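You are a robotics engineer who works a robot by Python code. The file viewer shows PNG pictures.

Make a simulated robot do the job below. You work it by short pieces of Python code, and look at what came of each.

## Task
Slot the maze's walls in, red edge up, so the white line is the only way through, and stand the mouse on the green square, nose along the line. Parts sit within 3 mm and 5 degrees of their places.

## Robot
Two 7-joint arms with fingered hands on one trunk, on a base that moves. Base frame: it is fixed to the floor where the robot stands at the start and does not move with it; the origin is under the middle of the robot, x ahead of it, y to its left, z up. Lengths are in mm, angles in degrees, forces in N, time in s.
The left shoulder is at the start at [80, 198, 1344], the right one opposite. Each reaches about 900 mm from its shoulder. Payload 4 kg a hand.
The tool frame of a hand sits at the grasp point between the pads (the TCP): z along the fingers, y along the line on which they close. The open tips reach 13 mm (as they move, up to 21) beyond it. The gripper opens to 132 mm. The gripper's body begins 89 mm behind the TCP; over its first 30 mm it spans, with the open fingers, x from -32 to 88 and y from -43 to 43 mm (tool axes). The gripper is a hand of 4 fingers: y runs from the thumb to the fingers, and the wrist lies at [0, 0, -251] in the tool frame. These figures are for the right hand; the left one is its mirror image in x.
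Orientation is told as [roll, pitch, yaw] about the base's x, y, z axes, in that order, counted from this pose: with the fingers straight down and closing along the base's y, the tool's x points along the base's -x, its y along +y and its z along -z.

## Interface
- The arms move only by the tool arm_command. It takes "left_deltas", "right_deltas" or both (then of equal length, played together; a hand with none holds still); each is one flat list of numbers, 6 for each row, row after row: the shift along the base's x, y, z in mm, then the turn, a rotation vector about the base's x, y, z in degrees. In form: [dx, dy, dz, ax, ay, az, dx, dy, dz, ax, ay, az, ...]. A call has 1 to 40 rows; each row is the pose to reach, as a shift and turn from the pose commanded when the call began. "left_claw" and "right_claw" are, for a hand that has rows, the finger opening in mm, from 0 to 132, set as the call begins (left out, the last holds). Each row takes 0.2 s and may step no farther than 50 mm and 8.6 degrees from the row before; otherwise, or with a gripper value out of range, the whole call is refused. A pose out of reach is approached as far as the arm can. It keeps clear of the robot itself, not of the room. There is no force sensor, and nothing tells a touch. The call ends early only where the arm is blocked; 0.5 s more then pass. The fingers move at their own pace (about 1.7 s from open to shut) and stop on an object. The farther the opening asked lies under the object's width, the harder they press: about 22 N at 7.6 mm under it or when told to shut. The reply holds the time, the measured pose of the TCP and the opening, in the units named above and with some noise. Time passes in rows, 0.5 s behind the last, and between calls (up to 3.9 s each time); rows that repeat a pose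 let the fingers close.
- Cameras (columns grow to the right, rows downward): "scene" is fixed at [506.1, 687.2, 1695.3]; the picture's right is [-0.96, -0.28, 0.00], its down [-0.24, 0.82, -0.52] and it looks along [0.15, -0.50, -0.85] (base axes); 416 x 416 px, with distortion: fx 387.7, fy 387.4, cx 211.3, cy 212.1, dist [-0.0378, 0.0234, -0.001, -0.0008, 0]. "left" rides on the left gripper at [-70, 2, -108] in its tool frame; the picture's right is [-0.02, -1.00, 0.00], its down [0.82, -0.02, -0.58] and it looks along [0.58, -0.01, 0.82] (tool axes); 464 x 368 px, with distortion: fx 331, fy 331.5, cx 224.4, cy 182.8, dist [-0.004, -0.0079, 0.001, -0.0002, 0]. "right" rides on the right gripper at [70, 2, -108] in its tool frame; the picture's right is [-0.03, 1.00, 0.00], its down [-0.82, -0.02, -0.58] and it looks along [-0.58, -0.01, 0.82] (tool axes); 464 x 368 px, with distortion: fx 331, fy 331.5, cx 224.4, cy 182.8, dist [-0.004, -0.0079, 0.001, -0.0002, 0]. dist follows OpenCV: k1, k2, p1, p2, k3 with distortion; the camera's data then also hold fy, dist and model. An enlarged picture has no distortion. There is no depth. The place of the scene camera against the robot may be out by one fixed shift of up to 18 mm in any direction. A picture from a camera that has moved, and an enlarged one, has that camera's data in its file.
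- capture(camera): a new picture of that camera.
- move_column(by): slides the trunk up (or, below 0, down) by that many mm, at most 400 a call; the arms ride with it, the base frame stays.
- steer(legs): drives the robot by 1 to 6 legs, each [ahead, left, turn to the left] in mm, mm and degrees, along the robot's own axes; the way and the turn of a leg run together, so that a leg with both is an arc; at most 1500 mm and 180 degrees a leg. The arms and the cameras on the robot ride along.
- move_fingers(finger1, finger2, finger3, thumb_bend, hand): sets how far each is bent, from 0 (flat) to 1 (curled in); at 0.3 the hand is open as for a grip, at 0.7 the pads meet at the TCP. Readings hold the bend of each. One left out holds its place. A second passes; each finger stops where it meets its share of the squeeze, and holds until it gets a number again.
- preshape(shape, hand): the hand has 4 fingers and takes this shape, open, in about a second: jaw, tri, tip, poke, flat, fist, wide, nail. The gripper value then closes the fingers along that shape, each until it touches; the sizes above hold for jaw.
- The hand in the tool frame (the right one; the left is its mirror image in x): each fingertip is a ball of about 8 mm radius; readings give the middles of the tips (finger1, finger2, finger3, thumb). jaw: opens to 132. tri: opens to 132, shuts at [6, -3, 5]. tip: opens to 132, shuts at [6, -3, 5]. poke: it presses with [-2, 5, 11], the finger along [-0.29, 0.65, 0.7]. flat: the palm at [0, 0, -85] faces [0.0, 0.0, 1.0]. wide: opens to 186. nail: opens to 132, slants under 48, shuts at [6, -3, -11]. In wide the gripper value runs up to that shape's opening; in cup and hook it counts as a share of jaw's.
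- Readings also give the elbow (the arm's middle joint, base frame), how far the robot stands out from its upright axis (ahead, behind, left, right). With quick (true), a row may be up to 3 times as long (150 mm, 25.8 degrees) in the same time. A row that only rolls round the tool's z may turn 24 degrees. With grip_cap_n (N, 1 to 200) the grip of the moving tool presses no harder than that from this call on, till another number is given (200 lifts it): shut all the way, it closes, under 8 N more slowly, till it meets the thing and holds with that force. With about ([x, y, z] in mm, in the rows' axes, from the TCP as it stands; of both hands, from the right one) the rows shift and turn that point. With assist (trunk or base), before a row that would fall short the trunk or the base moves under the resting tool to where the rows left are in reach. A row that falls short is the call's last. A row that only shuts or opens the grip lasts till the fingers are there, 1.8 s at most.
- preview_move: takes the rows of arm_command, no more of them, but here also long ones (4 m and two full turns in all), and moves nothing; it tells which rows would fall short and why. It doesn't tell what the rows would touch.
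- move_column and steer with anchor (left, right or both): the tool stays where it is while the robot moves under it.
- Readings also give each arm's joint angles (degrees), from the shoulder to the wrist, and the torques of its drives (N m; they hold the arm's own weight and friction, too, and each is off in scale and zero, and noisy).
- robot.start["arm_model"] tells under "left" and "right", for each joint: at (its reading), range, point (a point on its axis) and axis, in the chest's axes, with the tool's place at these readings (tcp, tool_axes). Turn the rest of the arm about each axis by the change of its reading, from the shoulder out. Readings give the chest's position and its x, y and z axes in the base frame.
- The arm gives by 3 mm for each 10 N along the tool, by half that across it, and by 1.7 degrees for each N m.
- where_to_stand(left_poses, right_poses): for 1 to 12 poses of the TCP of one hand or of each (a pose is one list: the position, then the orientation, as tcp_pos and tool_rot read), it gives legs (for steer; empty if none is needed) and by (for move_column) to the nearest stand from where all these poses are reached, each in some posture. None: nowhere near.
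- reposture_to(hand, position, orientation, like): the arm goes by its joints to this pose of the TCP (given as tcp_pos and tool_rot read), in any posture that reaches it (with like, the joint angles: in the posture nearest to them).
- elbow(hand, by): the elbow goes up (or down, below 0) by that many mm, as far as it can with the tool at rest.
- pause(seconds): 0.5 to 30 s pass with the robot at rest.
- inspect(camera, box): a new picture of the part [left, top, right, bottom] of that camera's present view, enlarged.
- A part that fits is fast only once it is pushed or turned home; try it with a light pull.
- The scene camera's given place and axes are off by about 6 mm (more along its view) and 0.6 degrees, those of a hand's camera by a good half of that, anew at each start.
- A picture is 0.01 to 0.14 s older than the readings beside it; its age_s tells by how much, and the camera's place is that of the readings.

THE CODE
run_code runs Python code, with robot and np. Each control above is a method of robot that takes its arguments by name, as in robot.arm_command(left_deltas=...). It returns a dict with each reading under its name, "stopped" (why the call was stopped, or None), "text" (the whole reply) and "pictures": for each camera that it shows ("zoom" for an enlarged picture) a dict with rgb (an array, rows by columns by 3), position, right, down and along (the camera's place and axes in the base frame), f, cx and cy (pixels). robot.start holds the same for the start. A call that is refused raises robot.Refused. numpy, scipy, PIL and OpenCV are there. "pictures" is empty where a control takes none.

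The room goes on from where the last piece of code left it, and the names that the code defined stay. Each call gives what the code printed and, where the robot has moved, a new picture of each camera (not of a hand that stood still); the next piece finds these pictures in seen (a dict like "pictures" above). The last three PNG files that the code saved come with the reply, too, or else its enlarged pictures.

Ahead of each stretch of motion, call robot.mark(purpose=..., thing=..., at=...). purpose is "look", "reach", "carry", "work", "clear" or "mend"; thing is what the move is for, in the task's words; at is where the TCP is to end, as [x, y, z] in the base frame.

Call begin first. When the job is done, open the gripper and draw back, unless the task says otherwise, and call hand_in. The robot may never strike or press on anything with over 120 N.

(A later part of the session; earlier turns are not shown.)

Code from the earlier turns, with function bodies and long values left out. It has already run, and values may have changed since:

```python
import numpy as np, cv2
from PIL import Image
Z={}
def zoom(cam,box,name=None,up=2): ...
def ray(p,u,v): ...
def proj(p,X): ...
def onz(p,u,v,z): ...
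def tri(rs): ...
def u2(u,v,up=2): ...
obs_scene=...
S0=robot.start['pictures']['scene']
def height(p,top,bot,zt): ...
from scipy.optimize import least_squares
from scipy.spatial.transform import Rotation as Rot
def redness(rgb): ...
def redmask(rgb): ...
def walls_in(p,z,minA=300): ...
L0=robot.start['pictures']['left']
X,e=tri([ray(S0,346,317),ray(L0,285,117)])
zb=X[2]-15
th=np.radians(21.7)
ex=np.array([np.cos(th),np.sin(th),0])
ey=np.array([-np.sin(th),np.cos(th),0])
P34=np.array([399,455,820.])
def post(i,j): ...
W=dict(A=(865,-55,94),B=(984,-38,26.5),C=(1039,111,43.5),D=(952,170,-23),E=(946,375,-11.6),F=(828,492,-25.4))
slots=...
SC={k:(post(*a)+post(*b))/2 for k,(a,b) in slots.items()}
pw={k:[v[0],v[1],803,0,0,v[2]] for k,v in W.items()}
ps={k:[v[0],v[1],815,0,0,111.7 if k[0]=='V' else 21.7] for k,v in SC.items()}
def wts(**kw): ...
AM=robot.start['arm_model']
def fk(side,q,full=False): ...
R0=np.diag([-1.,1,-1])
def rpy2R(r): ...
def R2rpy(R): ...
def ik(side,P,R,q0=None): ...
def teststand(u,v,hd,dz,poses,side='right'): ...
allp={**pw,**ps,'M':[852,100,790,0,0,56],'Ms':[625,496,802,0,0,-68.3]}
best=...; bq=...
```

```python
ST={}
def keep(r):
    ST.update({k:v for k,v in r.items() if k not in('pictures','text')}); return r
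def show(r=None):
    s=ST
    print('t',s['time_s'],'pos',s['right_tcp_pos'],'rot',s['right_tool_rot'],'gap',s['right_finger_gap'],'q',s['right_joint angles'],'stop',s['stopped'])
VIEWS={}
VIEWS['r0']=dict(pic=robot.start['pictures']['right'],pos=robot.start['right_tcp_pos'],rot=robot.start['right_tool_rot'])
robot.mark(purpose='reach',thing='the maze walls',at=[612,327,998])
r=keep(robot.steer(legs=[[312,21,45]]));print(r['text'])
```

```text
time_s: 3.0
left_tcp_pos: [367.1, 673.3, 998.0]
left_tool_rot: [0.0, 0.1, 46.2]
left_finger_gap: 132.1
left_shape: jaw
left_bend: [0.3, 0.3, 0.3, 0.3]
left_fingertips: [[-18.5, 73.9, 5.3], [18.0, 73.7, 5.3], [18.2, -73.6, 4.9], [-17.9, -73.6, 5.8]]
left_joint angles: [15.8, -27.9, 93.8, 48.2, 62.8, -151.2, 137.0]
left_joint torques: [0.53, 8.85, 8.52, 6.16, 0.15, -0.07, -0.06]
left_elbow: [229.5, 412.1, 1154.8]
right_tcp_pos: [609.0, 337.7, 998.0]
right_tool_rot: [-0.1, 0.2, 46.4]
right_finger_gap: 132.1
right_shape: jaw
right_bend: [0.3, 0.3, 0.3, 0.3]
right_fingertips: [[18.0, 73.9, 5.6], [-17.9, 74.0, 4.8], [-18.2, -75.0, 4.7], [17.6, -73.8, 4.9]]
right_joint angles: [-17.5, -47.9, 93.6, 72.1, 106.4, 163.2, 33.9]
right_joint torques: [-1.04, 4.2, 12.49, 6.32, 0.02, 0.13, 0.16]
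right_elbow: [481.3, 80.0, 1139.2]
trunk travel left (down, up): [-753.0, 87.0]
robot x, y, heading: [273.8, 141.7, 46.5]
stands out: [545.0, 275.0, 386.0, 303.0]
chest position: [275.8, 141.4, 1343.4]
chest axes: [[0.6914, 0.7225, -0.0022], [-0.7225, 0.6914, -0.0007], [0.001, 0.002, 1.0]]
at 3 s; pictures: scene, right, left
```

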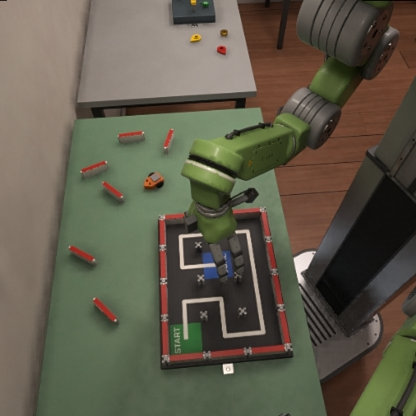

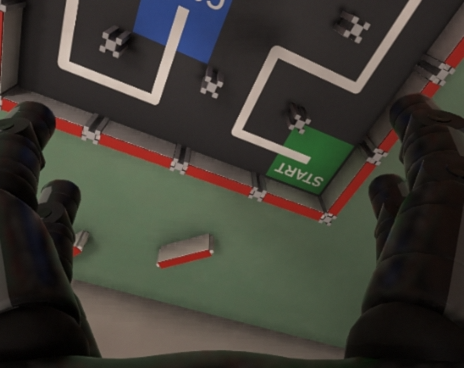

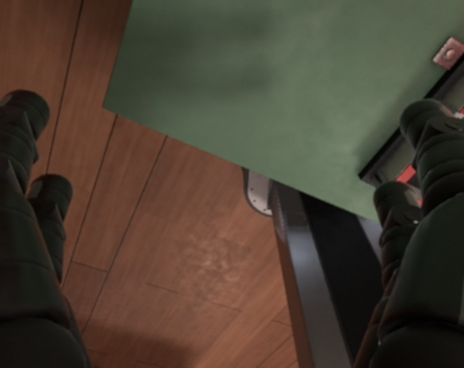

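```python
import time
def mosaic(cam='right',box=None,s=3):
    Wd,Hd=(416,416) if cam=='scene' else (464,368)
    f0,cx0,cy0=(387.7,211.3,212.1) if cam=='scene' else (331,224.4,182.8)
    if box is None: box=[0,0,Wd,Hd]
    tw,thh=Wd/s,Hd/s
    def starts(a,b,t):
        if b-a<=t: return [a]
        n=int(np.ceil((b-a-t)/(t-4)))+1
        return np.linspace(a,b-t,n)
    F=f0*s;CX=(cx0-box[0])*s;CY=(cy0-box[1])*s
    Wc,Hc=int((box[2]-box[0])*s),int((box[3]-box[1])*s)
    can=np.zeros((Hc,Wc,3),np.float32);wt=np.zeros((Hc,Wc),np.float32);ps=[]
    for y in starts(box[1],box[3],thh):
        for x in starts(box[0],box[2],tw):
            b=[int(round(x)),int(round(y)),min(Wd,int(round(x+tw))),min(Hd,int(round(y+thh)))]
            r=robot.inspect(camera=cam,box=b);p=r['pictures']['zoom'];ps.append(p)
            k=F/p['f'];M=np.array([[k,0,CX-k*p['cx']],[0,k,CY-k*p['cy']]])
            h,w=p['rgb'].shape[:2]
            ww=np.minimum.outer(np.minimum(np.arange(h),np.arange(h)[::-1]),np.minimum(np.arange(w),np.arange(w)[::-1])).astype(np.float32)
            ww=np.clip(ww-1,0,8)
            wi=cv2.warpAffine(ww,M,(Wc,Hc))
            can+=cv2.warpAffine(p['rgb'].astype(np.float32),M,(Wc,Hc),flags=cv2.INTER_CUBIC,borderMode=cv2.BORDER_REPLICATE)*wi[...,None];wt+=wi
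    out=dict(rgb=np.clip(can/np.maximum(wt,1e-6)[...,None],0,255).astype(np.uint8),f=F,cx=CX,cy=CY)
    for k in('position','right','down','along'): out[k]=np.mean([p[k] for p in ps],0)
    out['spread']=np.std([p['position'] for p in ps],0)
    return out
def save(p,name,up=1):
    im=Image.fromarray(p['rgb'] if isinstance(p,dict) else p)
    if up!=1: im=im.resize((int(im.width*up),int(im.height*up)),Image.BICUBIC)
    im.save(name+'.png')
t0=time.time()
m1=mosaic('right',[0,0,464,280],3);print(time.time()-t0,m1['spread'],m1['position'],seen['right']['position'])
save(m1,'m1')
for i in range(3):
    r=robot.capture(camera='right');print(r['time_s'],r['right_tcp_pos'],r['right_tool_rot'],r['pictures']['right']['position'],r['pictures']['right']['along']*100)
```

```text
11.28359079360962 [0. 0. 0.] [ 560.2  288.8 1105.1] [ 560.2  288.8 1105.1]
Traceback (most recent call last):
  File "code11", line 37, in <module>
    r=robot.capture(camera='right');print(r['time_s'],r['right_tcp_pos'],r['right_tool_rot'],r['pictures']['right']['position'],r['pictures']['right']['along']*100)
                                          ~^^^^^^^^^^
KeyError: 'time_s'
at 3 s; pictures: m1.png
```

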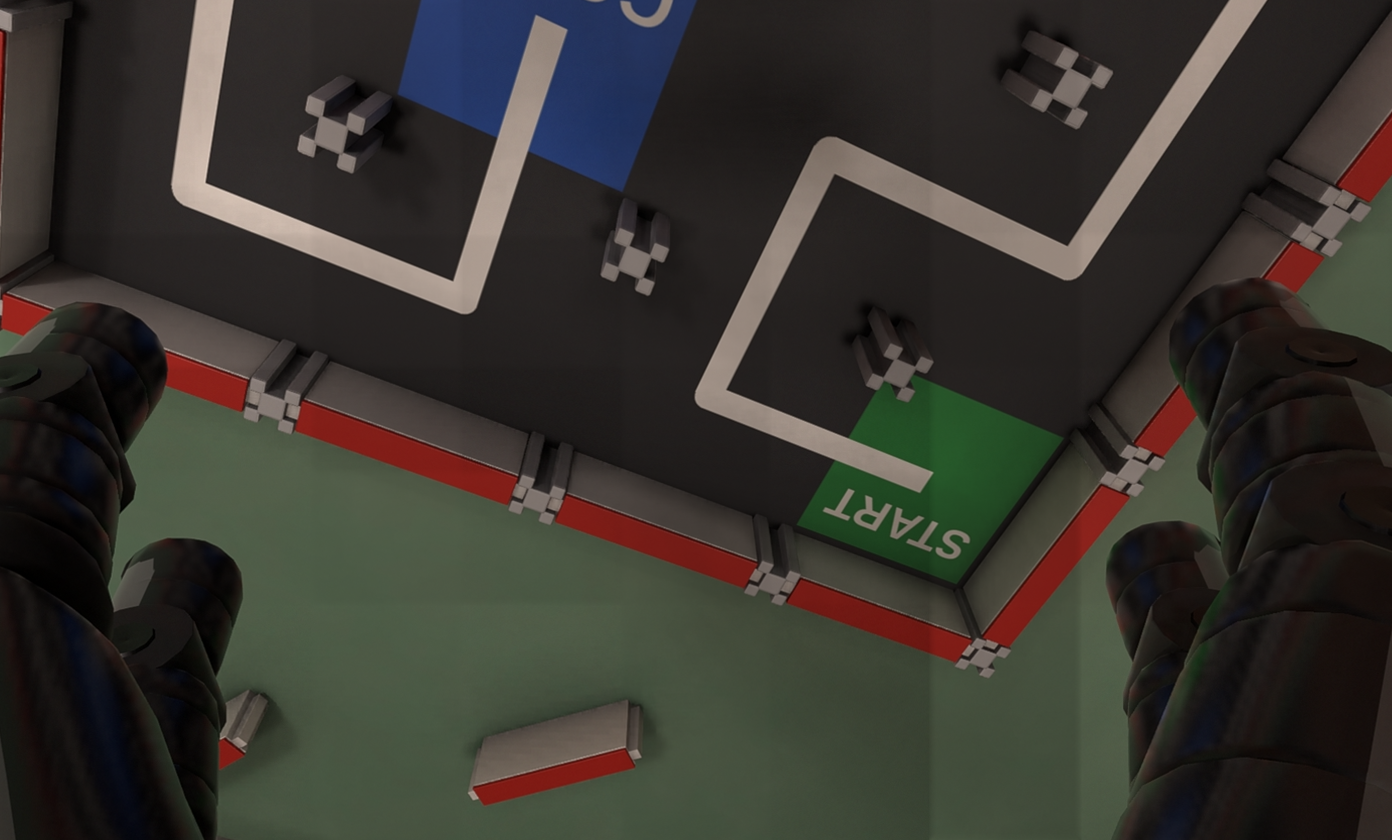

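```python
r=robot.capture(camera='right');print(r.keys(),r['text'])
VIEWS['m1']=dict(pic=m1,pos=ST['right_tcp_pos'],rot=ST['right_tool_rot'])
# maze frame: origin top of post (3,4); x toward i=0, y toward j=4 ; z up
def mp(i,j,z=0): return np.array([90.*(3-i),-90.*(4-j),z])
o1={(1,1):(331,134),(1,2):(634,260),(1,3):(899,372),(2,3):(1072,88),(2,4):(1333,222),(1,4):(1133,470),(0,4):(983,656),(0,3):(772,579),(0,2):(537,496),(0,1):(271,405)}
def Kof(p): return np.array([[p['f'],0,p['cx']],[0,p['f'],p['cy']],[0,0,1]])
def Tcam(p):
    T=np.eye(4);R=np.stack([p['right'],p['down'],p['along']],1);U,_,Vt=np.linalg.svd(R);T[:3,:3]=U@Vt;T[:3,3]=p['position'];return T
def mkT(rv,t):
    T=np.eye(4);T[:3,:3]=Rot.from_rotvec(np.ravel(rv)).as_matrix();T[:3,3]=np.ravel(t);return T
def pnp(p,X,U):
    ok,rv,tv=cv2.solvePnP(np.array(X,float),np.array(U,float),Kof(p),None,flags=cv2.SOLVEPNP_SQPNP)
    rv,tv=cv2.solvePnPRefineLM(np.array(X,float),np.array(U,float),Kof(p),None,rv,tv)
    e=cv2.projectPoints(np.array(X,float),rv,tv,Kof(p),None)[0][:,0]-U
    return mkT(rv,tv),np.abs(e).max()
def desc(T): return np.r_[T[:3,3],Rot.from_matrix(T[:3,:3]).as_euler('xyz',degrees=True)]
Tcm,e=pnp(m1,[mp(*k) for k in o1],np.array(list(o1.values())));TM=Tcam(m1)@Tcm;print(desc(TM),e)
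def rect(p,Tco,x0,x1,y0,y1,z=0,s=20):
    xs=np.arange(x0,x1,1/s);ys=np.arange(y1,y0,-1/s);X,Y=np.meshgrid(xs,ys)
    P=np.stack([X,Y,np.full_like(X,z)],-1)@Tco[:3,:3].T+Tco[:3,3]
    return cv2.remap(p['rgb'],(p['cx']+p['f']*P[...,0]/P[...,2]).astype(np.float32),(p['cy']+p['f']*P[...,1]/P[...,2]).astype(np.float32),cv2.INTER_CUBIC)
ims=[]
for k,b in [((2,4),[400,40,464,100]),((1,1),[75,15,150,75])]:
    p=zoom('right',b);c=mp(*k)
    ims.append(rect(p,Tcm,c[0]-15,c[0]+15,c[1]-15,c[1]+15))
save(np.hstack(ims),'a')
```

```text
dict_keys(['stopped', 'text', 'taken', 'pictures']) taken
[404.79 451.1  818.74   0.35   0.42  21.66] 1.6669355788554867
at 3 s; pictures: a.png
```

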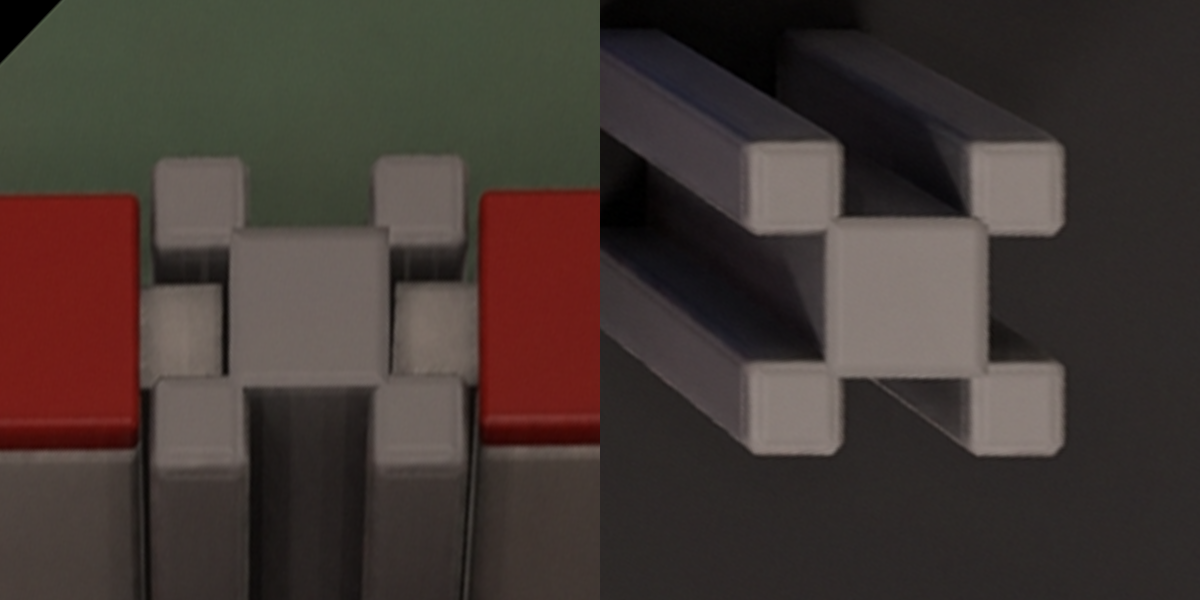

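```python
robot.mark(purpose='reach',thing='the maze walls',at=[609,338,878])
r=keep(robot.move_column(by=-120));show();print(ST['left_tcp_pos'])
m2=mosaic('right',[0,0,464,350],3);save(m2,'m2')
VIEWS['m2']=dict(pic=m2,pos=ST['right_tcp_pos'],rot=ST['right_tool_rot'])
```

```text
t 5.0 pos [608.5, 336.7, 878.6] rot [-0.1, 0.1, 46.4] gap 132.1 q [-17.5, -47.2, 91.9, 73.3, 105.8, 163.9, 33.2] stop None
[366.9, 673.6, 879.6]
at 5 s; pictures: scene, right, left, m2.png
```

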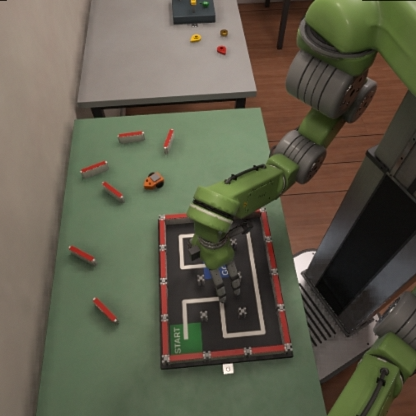

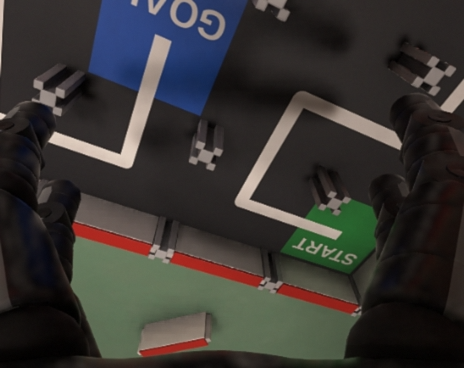

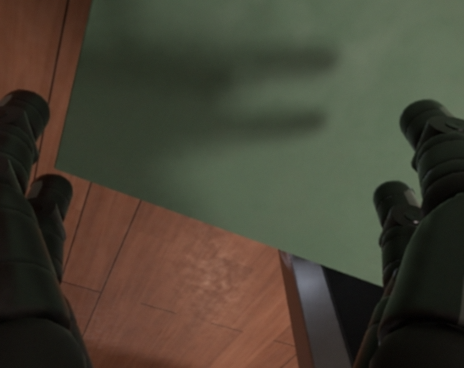

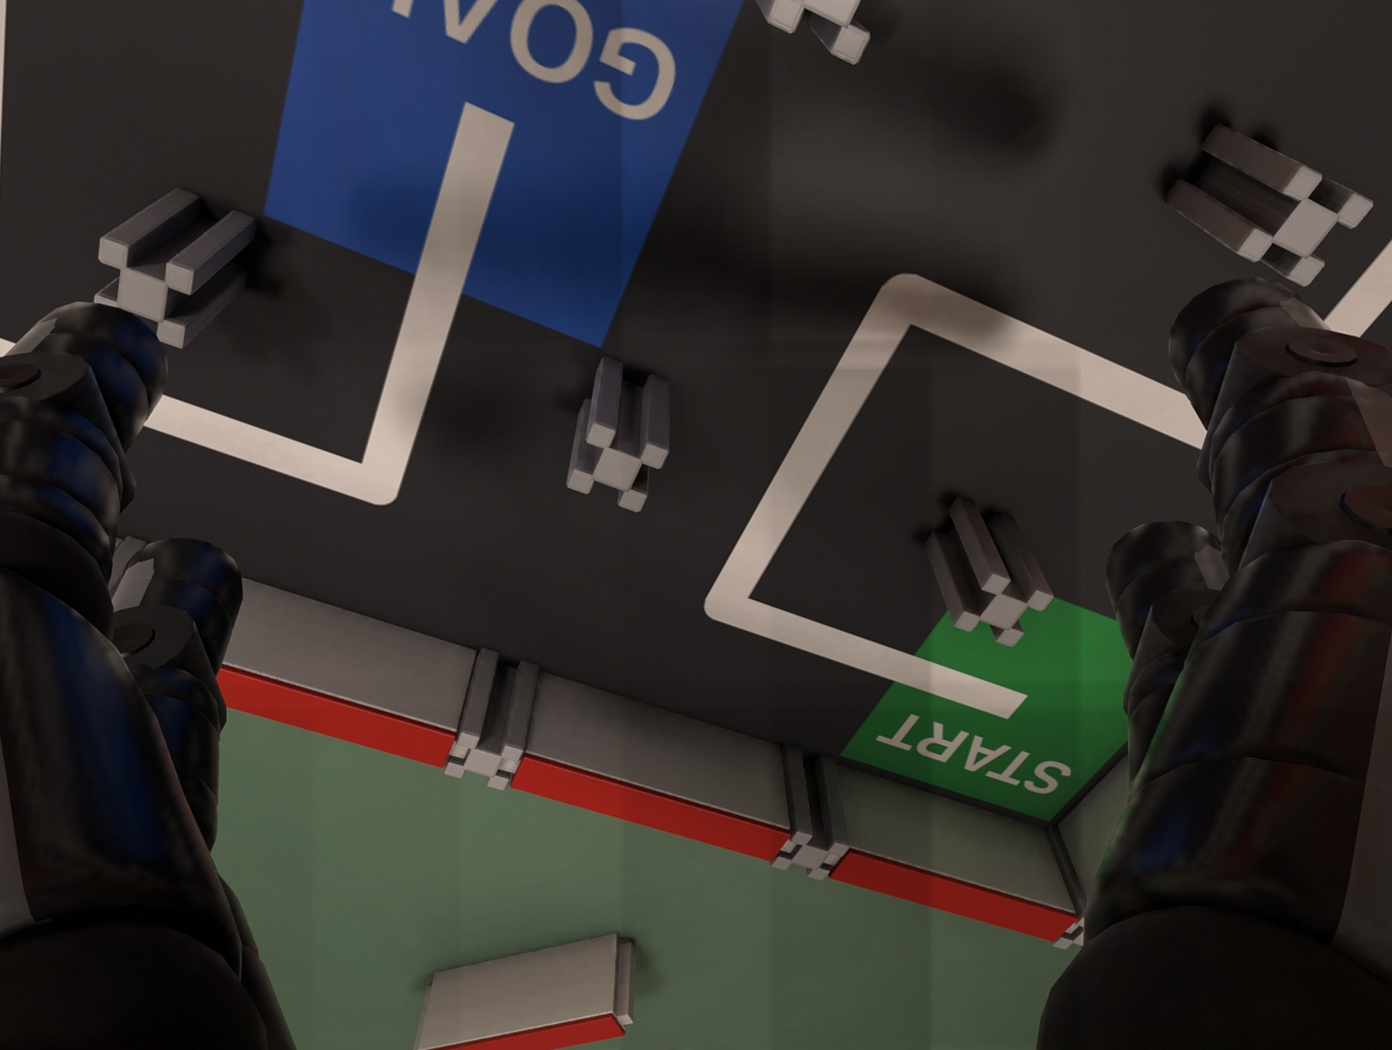

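```python
from scipy.ndimage import map_coordinates, gaussian_filter
def pc(p,Tco,X):
    P=X@Tco[:3,:3].T+Tco[:3,3]
    return np.stack([p['cx']+p['f']*P[:,0]/P[:,2],p['cy']+p['f']*P[:,1]/P[:,2]],1)
def chan(p,c):
    key='_'+c
    if key not in p:
        a=p['rgb'].astype(np.float32)
        if c=='g': im=60*np.log(a.mean(2)+25)
        elif c=='l': im=a.mean(2)
        elif c=='r': im=100*(a[...,0]-a[...,1])/(a[...,0]+a[...,1]+20)
        elif c=='n': im=-300*(a[...,1]-0.5*(a[...,0]+a[...,2]))/(a.sum(2)+30)   # not-green
        p[key]=gaussian_filter(im,0.8)
    return p[key]
def find_edges(p,Tco,X,Tn,Nout,ch,r,mask=None,thr=2.0,pol=None):
    # X points, Tn tangents, Nout outward (toward darker side)
    U=pc(p,Tco,X);t=pc(p,Tco,X+0.5*Tn)-U;t/=np.linalg.norm(t,axis=1)[:,None]
    n=np.stack([-t[:,1],t[:,0]],1);o=pc(p,Tco,X+0.5*Nout)-U;n*=np.sign((n*o).sum(1))[:,None]
    s=np.arange(-r-2,r+2.01,0.25);H,Wd=p['rgb'].shape[:2]
    prof=np.zeros((len(X),len(s)))
    for c in set(ch):
        m=np.array(ch)==c
        for k in(-1.5,0,1.5):
            Q=U[m,None]+n[m,None]*s[None,:,None]+k*t[m,None]
            prof[m]+=map_coordinates(chan(p,c),[Q[...,1],Q[...,0]],order=1,mode='nearest')/3
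    g=-(prof[:,8:]-prof[:,:-8])/2;sg=s[4:-4]
    if pol is not None: g=np.where(np.array(pol)[:,None]==0,np.abs(g),g)
    g=gaussian_filter(g,(0,2))
    k=(g*np.exp(-0.5*(sg/(1.2*r))**2)).argmax(1);ar=np.arange(len(X))
    kk=np.clip(k,1,len(sg)-2);a,b,c=g[ar,kk-1],g[ar,kk],g[ar,kk+1]
    d=sg[kk]+0.25*np.clip(0.5*(a-c)/np.minimum(a-2*b+c,-1e-9),-2,2)
    ok=(b>thr)&(k>1)&(k<len(sg)-2)&(U[:,0]>r+3)&(U[:,0]<Wd-r-3)&(U[:,1]>r+3)&(U[:,1]<H-r-3)
    ok&=((X@Tco[:3,:3].T+Tco[:3,3])[:,2]>20)
    if mask is not None:
        ok&=mask[np.clip(U[:,1].astype(int),0,H-1),np.clip(U[:,0].astype(int),0,Wd-1)]
    return U+n*d[:,None],n,ok
PATH=[(0,3),(0,2),(1,2),(1,3),(2,3),(2,2),(2,1),(2,0),(1,0),(0,0),(0,1),(1,1)]
MP=dict(H=30.,w=9.,a=7.9,g=3.2)
def maze_pts(cam,par=MP):
    X=[];Tn=[];N=[];tag=[]
    C=[mp(i+.5,j+.5,-par['H']) for i,j in PATH]
    for a,b in zip(C[:-1],C[1:]):
        t=(b-a)/90;n=np.array([-t[1],t[0],0])
        for s in np.arange(9,82,3.):
            for sg in(1,-1):X.append(a+t*s+sg*n*par['w']/2);Tn.append(t);N.append(sg*n);tag.append('line')
    for i in range(4):
        for j in range(5):
            c=mp(i,j);h=(par['a']-par['g'])/2;m=(par['a']+par['g'])/2
            for sx in(1,-1):
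                for sy in(1,-1):
                    q=c+[sx*m,sy*m,0]
                    for n in([1,0,0],[-1,0,0],[0,1,0],[0,-1,0]):
                        n=np.array(n,float);t=np.array([-n[1],n[0],0])
                        if (cam-c)@n>0: continue
                        outer=(n@[sx,sy,0])>0
                        if not outer and not(0<i<3 and 0<j<4): continue
                        for s in(-.9,0,.9):X.append(q+n*h+t*s);Tn.append(t);N.append(n);tag.append('p%d%d'%(i,j))
    return np.array(X),np.array(Tn),np.array(N),np.array(tag)
def dT(x): return mkT(np.radians(x[3:6]),x[:3])
def fit_maze(p,Tco,rs=(10,5,3,2),mask=None,free=(),verbose=True):
    par=dict(MP)
    for r in rs:
        cam=np.linalg.inv(Tco)[:3,3]
        X,Tn,N,tag=maze_pts(cam,par)
        U,n,ok=find_edges(p,Tco,X,Tn,N,['l']*len(X),r,mask,thr=5)
        def f(x):
            Xx=X if not free else maze_pts(cam,{**par,**{k:par[k]+v for k,v in zip(free,x[6:])}})[0]
            return ((pc(p,dT(x)@Tco,Xx[ok])-U[ok])*n[ok]).sum(1)
        s=least_squares(f,np.zeros(6+len(free)),loss='cauchy',f_scale=max(.4,r/4),diff_step=None)
        Tco=dT(s.x)@Tco
        for k,v in zip(free,s.x[6:]):par[k]+=v
    e=s.fun
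    if verbose: print('maze fit n',ok.sum(),'line',(tag[ok]=='line').sum(),'med|e|',np.median(np.abs(e)).round(2),{k:round(par[k],2) for k in free})
    p['_dbg']=[(U[ok],e)]
    return Tco
def overlay(p,name,extra=()):
    im=p['rgb'].copy()
    for U,e in p.get('_dbg',[]):
        for u,ee in zip(U,e): cv2.circle(im,(int(round(u[0])),int(round(u[1]))),1,(0,255,0) if abs(ee)<.8 else (255,0,255),-1)
    for U in extra:
        for a,b in zip(U[:-1],U[1:]): cv2.line(im,tuple((a*16).round().astype(int).tolist()),tuple((b*16).round().astype(int).tolist()),(255,255,0),1,cv2.LINE_AA,4)
    save(im,name)
T1=fit_maze(m1,Tcm,free=('H','w','a','g'));print(desc(Tcam(m1)@T1))
T2=fit_maze(m2,np.linalg.inv(Tcam(m2))@Tcam(m1)@T1,rs=(16,8,4,2,2),free=('H','w','a','g'));print(desc(Tcam(m2)@T2))
overlay(m2,'a')
```

```text
maze fit n 500 line 332 med|e| 0.07 {'H': np.float64(31.71), 'w': np.float64(9.81), 'a': np.float64(7.9), 'g': np.float64(3.12)}
[405.03 451.45 816.49   0.28  -0.22  21.62]
maze fit n 368 line 238 med|e| 0.11 {'H': np.float64(31.6), 'w': np.float64(9.76), 'a': np.float64(8.02), 'g': np.float64(3.02)}
[404.55 449.55 817.56   0.36  -0.38  21.66]
at 5 s; pictures: a.png
```

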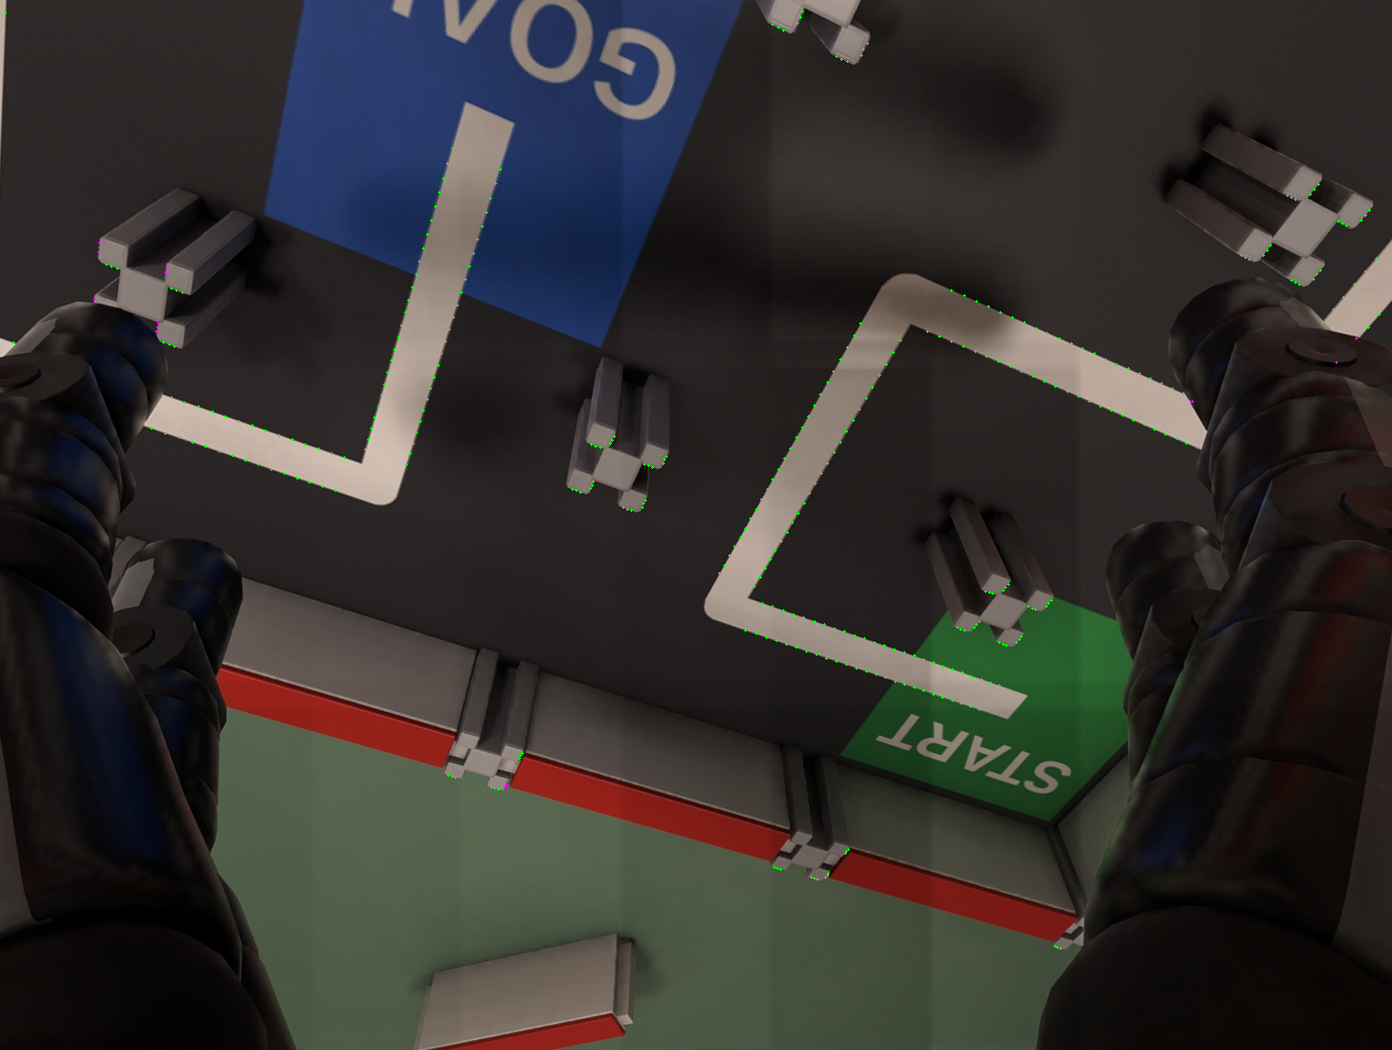

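```python
MP.update(H=31.65,w=9.8,a=7.95,g=3.1)
def stitch(ps,box,s,f0=387.7,cx0=211.3,cy0=212.1):
    F=f0*s;CX=(cx0-box[0])*s;CY=(cy0-box[1])*s;Wc,Hc=int((box[2]-box[0])*s),int((box[3]-box[1])*s)
    can=np.zeros((Hc,Wc,3),np.float32);wt=np.zeros((Hc,Wc),np.float32)
    for p in ps:
        k=F/p['f'];M=np.array([[k,0,CX-k*p['cx']],[0,k,CY-k*p['cy']]]);h,w=p['rgb'].shape[:2]
        ww=np.clip(np.minimum.outer(np.minimum(np.arange(h),np.arange(h)[::-1]),np.minimum(np.arange(w),np.arange(w)[::-1])).astype(np.float32)-1,0,8)
        wi=cv2.warpAffine(ww,M,(Wc,Hc));can+=cv2.warpAffine(p['rgb'].astype(np.float32),M,(Wc,Hc),flags=cv2.INTER_CUBIC,borderMode=cv2.BORDER_REPLICATE)*wi[...,None];wt+=wi
    return {**{k:ps[0][k] for k in('position','right','down','along')},'rgb':np.clip(can/np.maximum(wt,1e-6)[...,None],0,255).astype(np.uint8),'f':F,'cx':CX,'cy':CY}
sm=stitch([Z[n] for n in('z1','z4','z6','z7')],[145,195,310,375],5)
Ts,e=pnp(sm,[mp(*k) for k in obs_scene],np.array([proj(sm,onz(Z[n],*u2(a,b),810))[0] for n,a,b in obs_scene.values()]))
Ts=fit_maze(sm,Ts,rs=(6,3,2,2));print(desc(Tcam(sm)@Ts))
T1=fit_maze(m1,T1,rs=(3,2));T2=fit_maze(m2,T2,rs=(3,2))
VIEWS['m1']['Tcm']=T1;VIEWS['m2']['Tcm']=T2
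def incam(p,Tco):
    # picture whose pose is expressed in object frame
    Ti=np.linalg.inv(Tco);return {**p,'position':Ti[:3,3],'right':Ti[:3,0],'down':Ti[:3,1],'along':Ti[:3,2]}
for z in(-12,-14,-16):
    print(z,[ (w[0],round(w[1],2),w[2]) for w in walls_in(incam(Z['w3'],Ts),z)],[ (w[0],round(w[1],2),w[2]) for w in walls_in(incam(m1,T1),z) if w[0][0]>350 and w[2][0]>60])
print(np.linalg.inv(Ts)[:3,3])
```

```text
maze fit n 819 line 533 med|e| 0.1 {}
[397.03 458.68 814.35   0.13   0.1   21.61]
maze fit n 501 line 332 med|e| 0.07 {}
maze fit n 369 line 239 med|e| 0.14 {}
-12 [(array([ 411.13, -125.48,  -12.  ]), np.float64(132.96), array([73.32, 12.11]))] [(array([ 410.79, -125.63,  -12.  ]), np.float64(133.01), array([73.28, 13.08]))]
-14 [(array([ 411.63, -126.15,  -14.  ]), np.float64(132.96), array([73.49, 12.14]))] [(array([ 412.94, -125.09,  -14.  ]), np.float64(133.01), array([73.77, 13.17]))]
-16 [(array([ 412.14, -126.83,  -16.  ]), np.float64(132.96), array([73.65, 12.17]))] [(array([ 415.1 , -124.55,  -16.  ]), np.float64(133.01), array([74.25, 13.25]))]
[183.96 174.36 880.88]
at 5 s; pictures: none, as the robot has not moved
```

```python
WM={}
for n,names in dict(z9='AB',w1='CD',w2='E',w3='F').items():
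    for w,k in zip(walls_in(incam(Z[n],Ts),-12.2),names): WM[k]=w
# level maze pose, anchored at the posts near the view
c=(Tcam(m2)@T2@np.r_[mp(1,2),1])[:3]*.6+.4*(Tcam(m1)@T1@np.r_[mp(1,2),1])[:3]
TM=mkT([0,0,np.radians(21.65)],[0,0,0]);TM[:3,3]=c-TM[:3,:3]@mp(1,2);print(desc(TM))
def M2B(X): return TM[:3,:3]@X+TM[:3,3]
for k,w in WM.items(): print(k,w,M2B(w[0]),w[1]+21.65)
CMD=dict(P=np.array(ST['right_tcp_pos'],float),R=rpy2R([0,0,46.4]))
def plan(way,v=42,w=7.5,ramp=2.0,blend=0,endslow=None):
    # way: list of (P,R); smooth path from CMD through the points (corners rounded by blend mm)
    Ps=[CMD['P']]+[np.array(a,float) for a,_ in way];Rs=[CMD['R']]+[b for _,b in way]
    rv=[np.degrees(Rot.from_matrix(R@CMD['R'].T).as_rotvec()) for R in Rs]
    Q=np.c_[np.array(Ps)-CMD['P'],np.array(rv)]
    def ln(d): return np.maximum(np.linalg.norm(d[...,:3],axis=-1),np.linalg.norm(d[...,3:],axis=-1)*v/w)
    pts=[Q[0]]
    for i in range(1,len(Q)-1):
        la,lb=ln(Q[i]-Q[i-1]),ln(Q[i+1]-Q[i]);b=min(blend,.5*la if i>1 else .7*la,.5*lb if i<len(Q)-2 else .7*lb)
        a=Q[i]+(Q[i-1]-Q[i])*b/max(la,1e-9);c=Q[i]+(Q[i+1]-Q[i])*b/max(lb,1e-9)
        for t in np.linspace(0,1,15):pts.append((1-t)**2*a+2*t*(1-t)*Q[i]+t*t*c)
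    pts.append(Q[-1]);pts=np.array(pts);s=np.r_[0,np.cumsum(ln(np.diff(pts,axis=0))+1e-9)];L=s[-1]
    n=1
    while True:
        k=np.arange(n)+.5;sp=np.minimum(1,np.minimum((k+.2)/ramp,(n-k+.1)/(endslow or ramp)))
        if (sp*v).sum()>=L:break
        n+=1
    ss=np.cumsum(sp)/sp.sum()*L
    return np.stack([np.interp(ss,s,pts[:,j]) for j in range(6)],1)
def send(rows,claw=None,**kw):
    rows=np.array(rows,float);a=dict(right_deltas=[float(x) for x in rows.round(3).ravel()],**kw)
    if claw is not None:a['right_claw']=claw
    r=keep(robot.arm_command(**a))
    CMD['P']=CMD['P']+rows[-1,:3];CMD['R']=Rot.from_rotvec(np.radians(rows[-1,3:])).as_matrix()@CMD['R']
    show();print('   cmd',CMD['P'],R2rpy(CMD['R']),'rows',len(rows))
    if r['stopped'] or 'short' in r['text']:print(r['text'])
    return r
def prev(rows): print(robot.preview_move(right_deltas=[float(x) for x in np.array(rows).round(3).ravel()])['text'])
def Yw(a): return rpy2R([0,0,a])
PA=M2B(WM['A'][0]);rows=plan([(PA+[0,0,42],Yw(WM['A'][1]+21.65))]);print(rows);prev(rows)
```

```text
[404.73 450.3  817.11   0.     0.    21.65]
A (array([ 245.12, -647.65,  -12.2 ]), np.float64(72.39950887100596), array([73.38, 12.2 ])) [871.5  -61.23 804.91] 94.04950887100597
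B (array([ 361.76, -675.52,  -12.2 ]), np.float64(4.752772013814678), array([72.87, 13.01])) [990.2  -44.1  804.91] 26.402772013814676
C (array([ 467.05, -557.34,  -12.2 ]), np.float64(21.851648285001716), array([72.81, 12.85])) [1044.46  104.59  804.91] 43.501648285001714
D (array([ 408.33, -470.37,  -12.2 ]), np.float64(135.45875962114567), array([73.27, 12.23])) [957.79 163.76 804.91] 157.10875962114568
E (array([ 477.69, -277.6 ,  -12.2 ]), np.float64(146.78469258377112), array([73.26, 12.2 ])) [951.14 368.53 804.91] 168.43469258377112
F (array([ 411.18, -125.55,  -12.2 ]), np.float64(132.96427012900244), array([73.34, 12.11])) [833.22 485.3  804.91] 154.61427012900245
[[   7.48  -11.32   -0.9     0.      0.      1.36]
 [  25.66  -38.82   -3.09    0.      0.      4.65]
 [  47.04  -71.17   -5.67    0.      0.      8.52]
 [  68.42 -103.53   -8.24    0.      0.     12.4 ]
 [  89.81 -135.88  -10.82    0.      0.     16.27]
 [ 111.19 -168.23  -13.4     0.      0.     20.14]
 [ 132.57 -200.58  -15.97    0.      0.     24.02]
 [ 153.95 -232.93  -18.55    0.      0.     27.89]
 [ 175.33 -265.28  -21.13    0.      0.     31.77]
 [ 196.72 -297.64  -23.7     0.      0.     35.64]
 [ 218.1  -329.99  -26.28    0.      0.     39.51]
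 [ 239.48 -362.34  -28.86    0.      0.     43.39]
 [ 256.59 -388.22  -30.92    0.      0.     46.49]
 [ 263.   -397.93  -31.69    0.      0.     47.65]]
right hand would fall short: row 5, 6, 7, 8, 9, 10, 11, 12, 13, 14 (row 5: the arm would meet the robot's body; short by 40.0 mm and 4.0 degrees; another posture of the arm reaches the last pose; with assist the robot looks for a place from which the rows are in reach)
right fingertips at the last pose, as now bent (base frame): [[799.0, -85.0, 842.0], [796.0, -49.0, 842.0], [944.0, -39.0, 842.0], [946.0, -75.0, 842.0]]
at 5 s; pictures: scene
```

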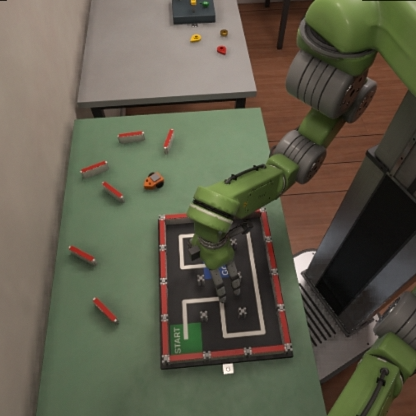

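```python
def prev(rows):
    t=robot.preview_move(right_deltas=[float(x) for x in np.array(rows).round(3).ravel()])['text'];print(t.split('\n')[0]);return 'short' not in t
yA=WM['A'][1]+21.65
for via in([800,230,875],[830,260,875]):
    rows=plan([(via,Yw(68)),(PA+[0,0,42],Yw(yA))],blend=150);print(len(rows));prev(rows)
SC={k:M2B((mp(*a)+mp(*b))/2) for k,(a,b) in slots.items()};print(SC)
for k in('V21','V22','V13'):
    rows=plan([([830,260,875],Yw(68)),(PA+[0,0,42],Yw(yA)),([830,260,875],Yw(100)),(SC[k]+[0,0,40],Yw(111.65)),(SC[k]+[0,0,-5],Yw(111.65))],blend=60,v=48);print(k,len(rows));prev(rows)
```

```text
14
right hand would fall short: row 5, 6, 7, 8, 9, 10, 11, 12, 13, 14 (row 5: the arm would meet the robot's body; short by 38.0 mm and 4.0 degrees; another posture of the arm reaches the last pose; with assist the robot looks for a place from which the rows are in reach)
15
every row is in reach
{'V21': array([571.4 , 274.38, 817.11]), 'V22': array([538.19, 358.03, 817.11]), 'V13': array([588.64, 474.88, 817.11]), 'H11': array([629.82, 249.15, 817.11]), 'H02': array([680.27, 366.01, 817.11]), 'H12': array([596.62, 332.8 , 817.11])}
V21 25
right hand would fall short: row 20, 21, 22, 23, 24, 25 (row 20: the arm would meet the robot's body; short by 11.0 mm and 1.0 degrees; another posture of the arm reaches the last pose; with assist the robot looks for a place from which the rows are in reach)
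V22 26
every row is in reach
V13 27
every row is in reach
at 5 s; pictures: scene
```

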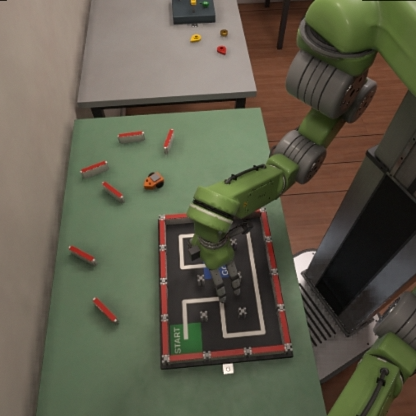

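```python
for k in('V21','H11','H12','H02'):
    y=111.65 if k[0]=='V' else 21.65
    for via in ([800,330,875],[760,400,875]):
        rows=plan([([830,260,875],Yw(68)),(PA+[0,0,42],Yw(yA)),([880,180,875],Yw((yA+y)/2)),(via,Yw(y)),(SC[k]+[0,0,40],Yw(y)),(SC[k]+[0,0,-5],Yw(y))],blend=40,v=48);print(k,via,len(rows));prev(rows)
    rows=plan([(SC[k]+[0,0,40],Yw(y)),(SC[k]+[0,0,-5],Yw(y))],blend=10,v=48);print(k,'direct',len(rows));prev(rows)
```

```text
V21 [800, 330, 875] 27
every row is in reach
V21 [760, 400, 875] 28
every row is in reach
V21 direct 12
every row is in reach
H11 [800, 330, 875] 27
every row is in reach
H11 [760, 400, 875] 28
every row is in reach
H11 direct 6
every row is in reach
H12 [800, 330, 875] 27
every row is in reach
H12 [760, 400, 875] 27
every row is in reach
H12 direct 6
every row is in reach
H02 [800, 330, 875] 26
every row is in reach
H02 [760, 400, 875] 26
every row is in reach
H02 direct 6
every row is in reach
at 5 s; pictures: scene
```

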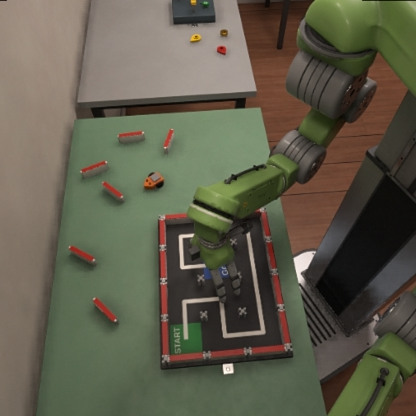

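```python
rows=plan([([830,260,875],Yw(68)),(PA+[0,0,36],Yw(yA))],blend=150)
robot.mark(purpose='reach',thing='first maze wall',at=(PA+[0,0,-4]).round(1).tolist())
send(rows,claw=40)
m3=mosaic('right',[0,0,464,350],3);save(m3,'m3')
VIEWS['m3']=dict(pic=m3,pos=ST['right_tcp_pos'],rot=ST['right_tool_rot']);print(ST['right_fingertips'],ST['chest position'])
```

```text
t 8.8 pos [872.4, -63.4, 840.8] rot [0.1, 0.2, 93.8] gap 39.7 q [63.3, -18.9, 88.1, 38.1, 128.1, 136.9, -72.6] stop None
   cmd [871.5  -61.23 840.91] [ 0.    0.   94.05] rows 15
[[18.5, 27.2, 5.5], [-18.1, 27.6, 4.7], [-18.3, -28.1, 4.8], [17.8, -27.9, 4.8]] [275.6, 140.0, 1222.0]
at 9 s; pictures: scene, right, m3.png
```

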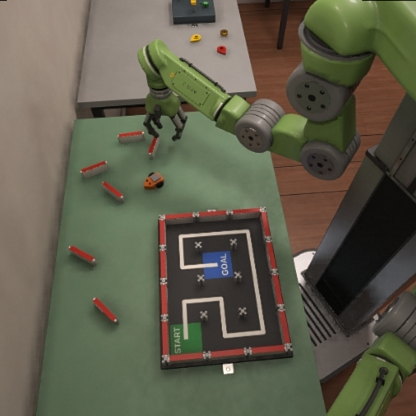

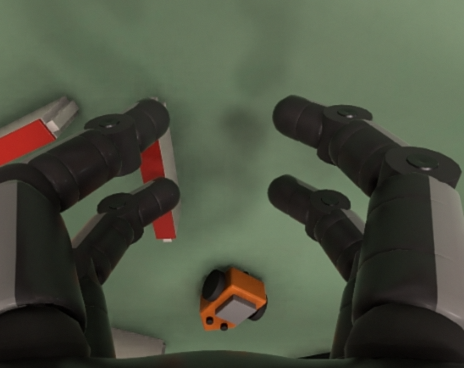

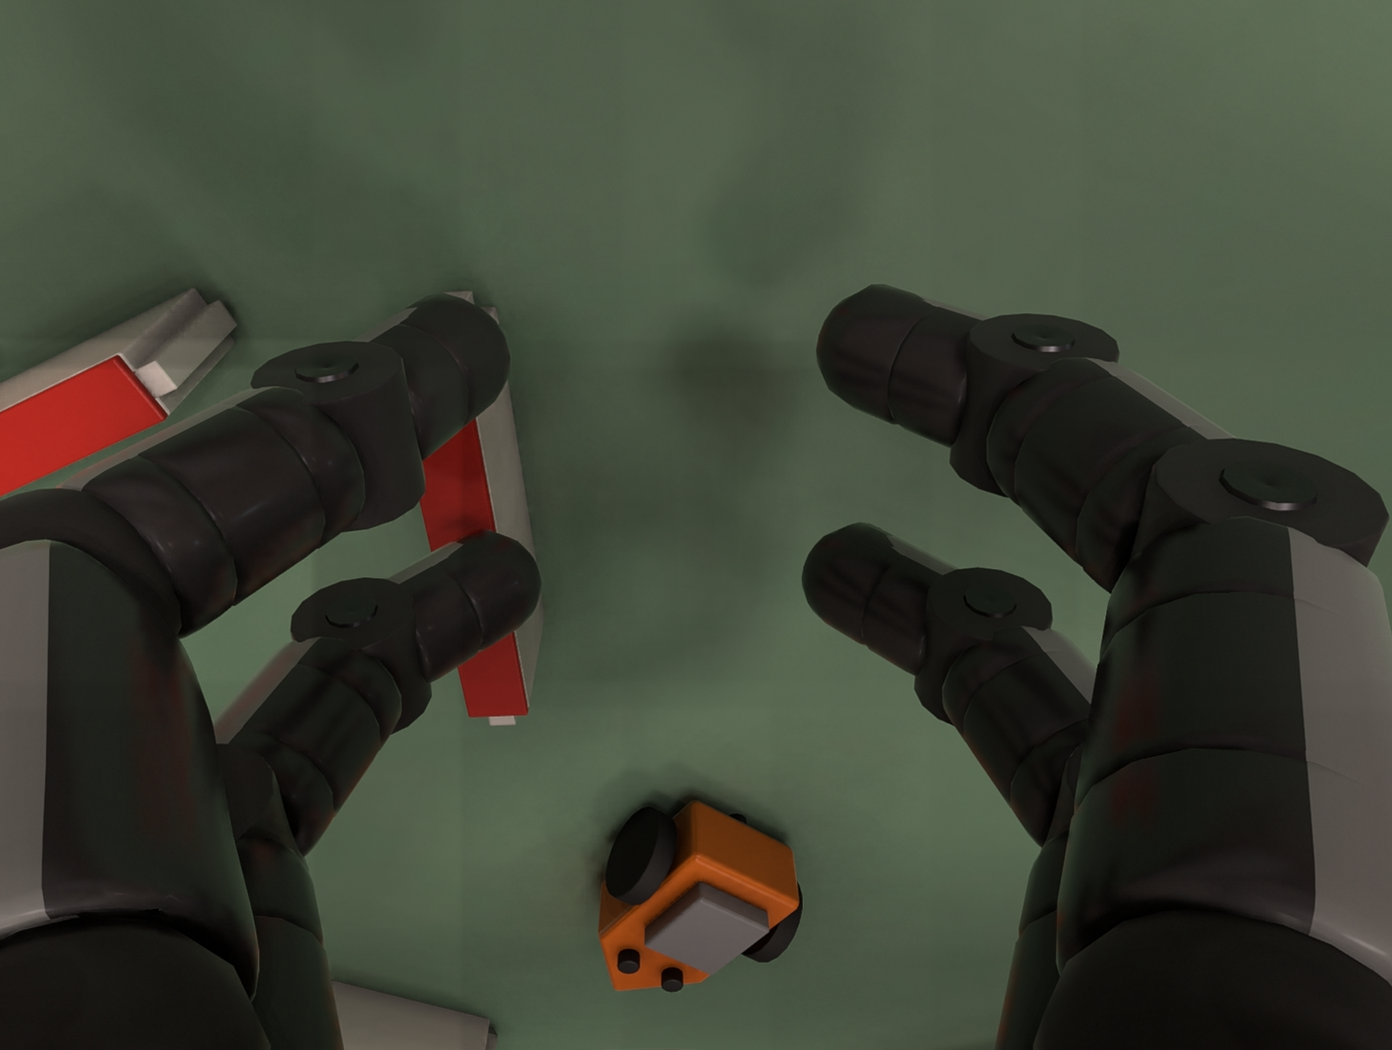

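```python
p=zoom('scene',[110,110,190,190],'z9b')
save(np.hstack([Z['z9']['rgb'],p['rgb']]),'a',2)
for w in walls_in(incam(p,Ts),-12.2,100): print(w,M2B(w[0]))
print(onz(m3,498,714,805),onz(m3,470,714,805),onz(m3,527,714,805), onz(m3,120,354,805),onz(m3,165,414,805))
```

```text
(array([ 361.8, -675.5,  -12.2]), np.float64(4.712090194702057), array([72.75, 13.02])) [990.23 -44.07 804.91]
(array([ 293.82, -623.73,  -12.2 ]), np.float64(73.61993852895341), array([61.38, 12.16])) [907.95 -21.03 804.91]
[905.13  10.57 805.  ] [910.75  10.8  805.  ] [899.31  10.35 805.  ] [959.32 -64.98 805.  ] [954.95 -54.71 805.  ]
at 9 s; pictures: z9b.png, a.png
```

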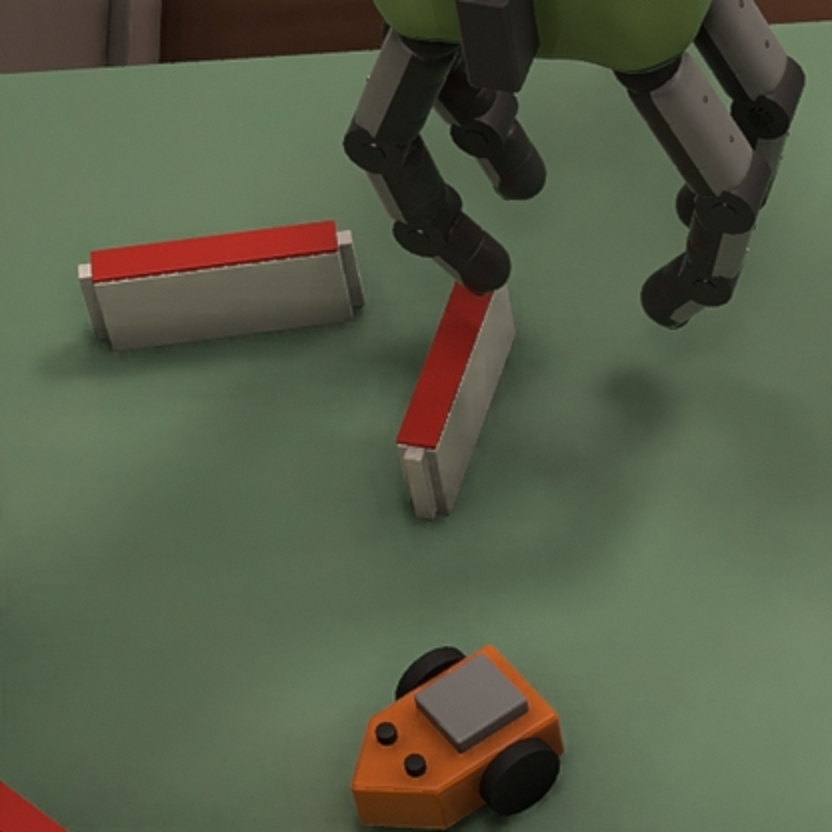

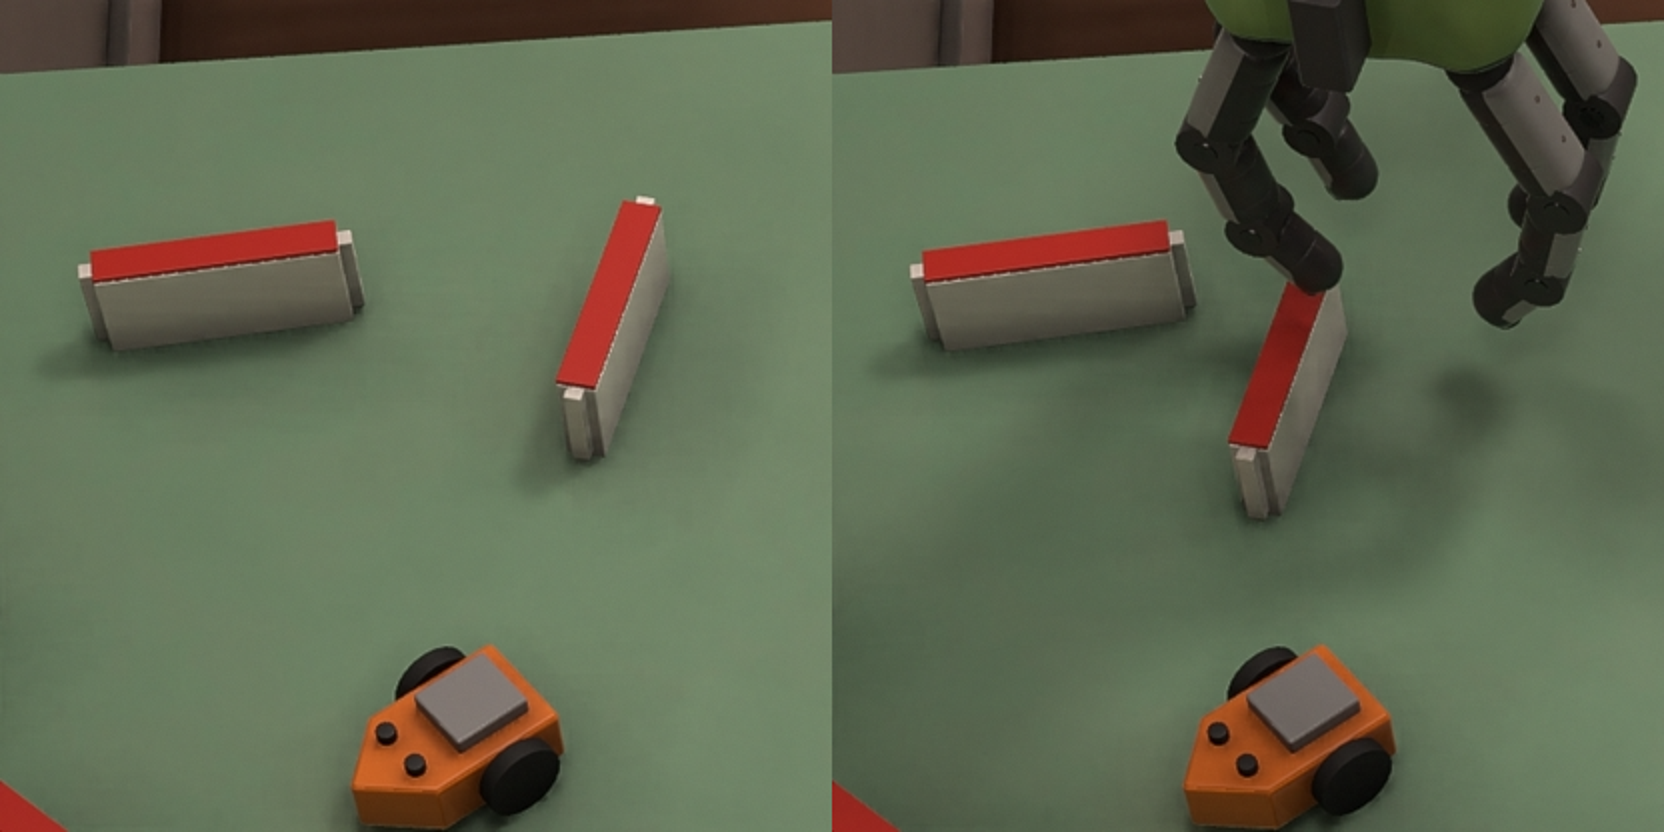

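```python
s2=mosaic('scene',[55,115,195,335],4)
for w in walls_in(incam(s2,Ts),-12.2,300): print(w,M2B(w[0]))
p=zoom('right',[10,85,90,149],'b1')
p=zoom('right',[190,255,280,335],'mo1')
```

```text
(array([ 361.82, -675.58,  -12.2 ]), np.float64(4.769800487153788), array([72.6 , 12.87])) [990.28 -44.14 804.91]
(array([ 293.89, -623.79,  -12.2 ]), np.float64(73.53807804800722), array([61.56, 12.07])) [908.03 -21.06 804.91]
(array([ 467.23, -557.32,  -12.2 ]), np.float64(21.78659500960029), array([72.68, 12.7 ])) [1044.62  104.67  804.91]
(array([ 408.3 , -470.38,  -12.2 ]), np.float64(135.45206919314163), array([73.04, 12.35])) [957.77 163.74 804.91]
(array([ 225.6 , -367.16,  -12.2 ]), np.float64(179.93004766208162), array([74.18, 12.8 ])) [749.88 192.28 804.91]
(array([ 271.61, -321.16,  -12.2 ]), np.float64(89.84348588116006), array([74.72, 13.24])) [775.67 252.01 804.91]
(array([ 477.94, -277.8 ,  -12.2 ]), np.float64(146.76978831358053), array([73.11, 12.21])) [951.44 368.43 804.91]
(array([ 271.64, -229.97,  -12.2 ]), np.float64(89.96144352169789), array([74.46, 13.14])) [742.05 336.77 804.91]
(array([ 271.69, -138.72,  -12.2 ]), np.float64(90.00309818294042), array([74.82, 13.01])) [708.44 421.6  804.91]
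(array([ 411.33, -125.72,  -12.2 ]), np.float64(132.89828338074994), array([73.07, 12.17])) [833.43 485.2  804.91]
at 9 s; pictures: b1.png, mo1.png
```

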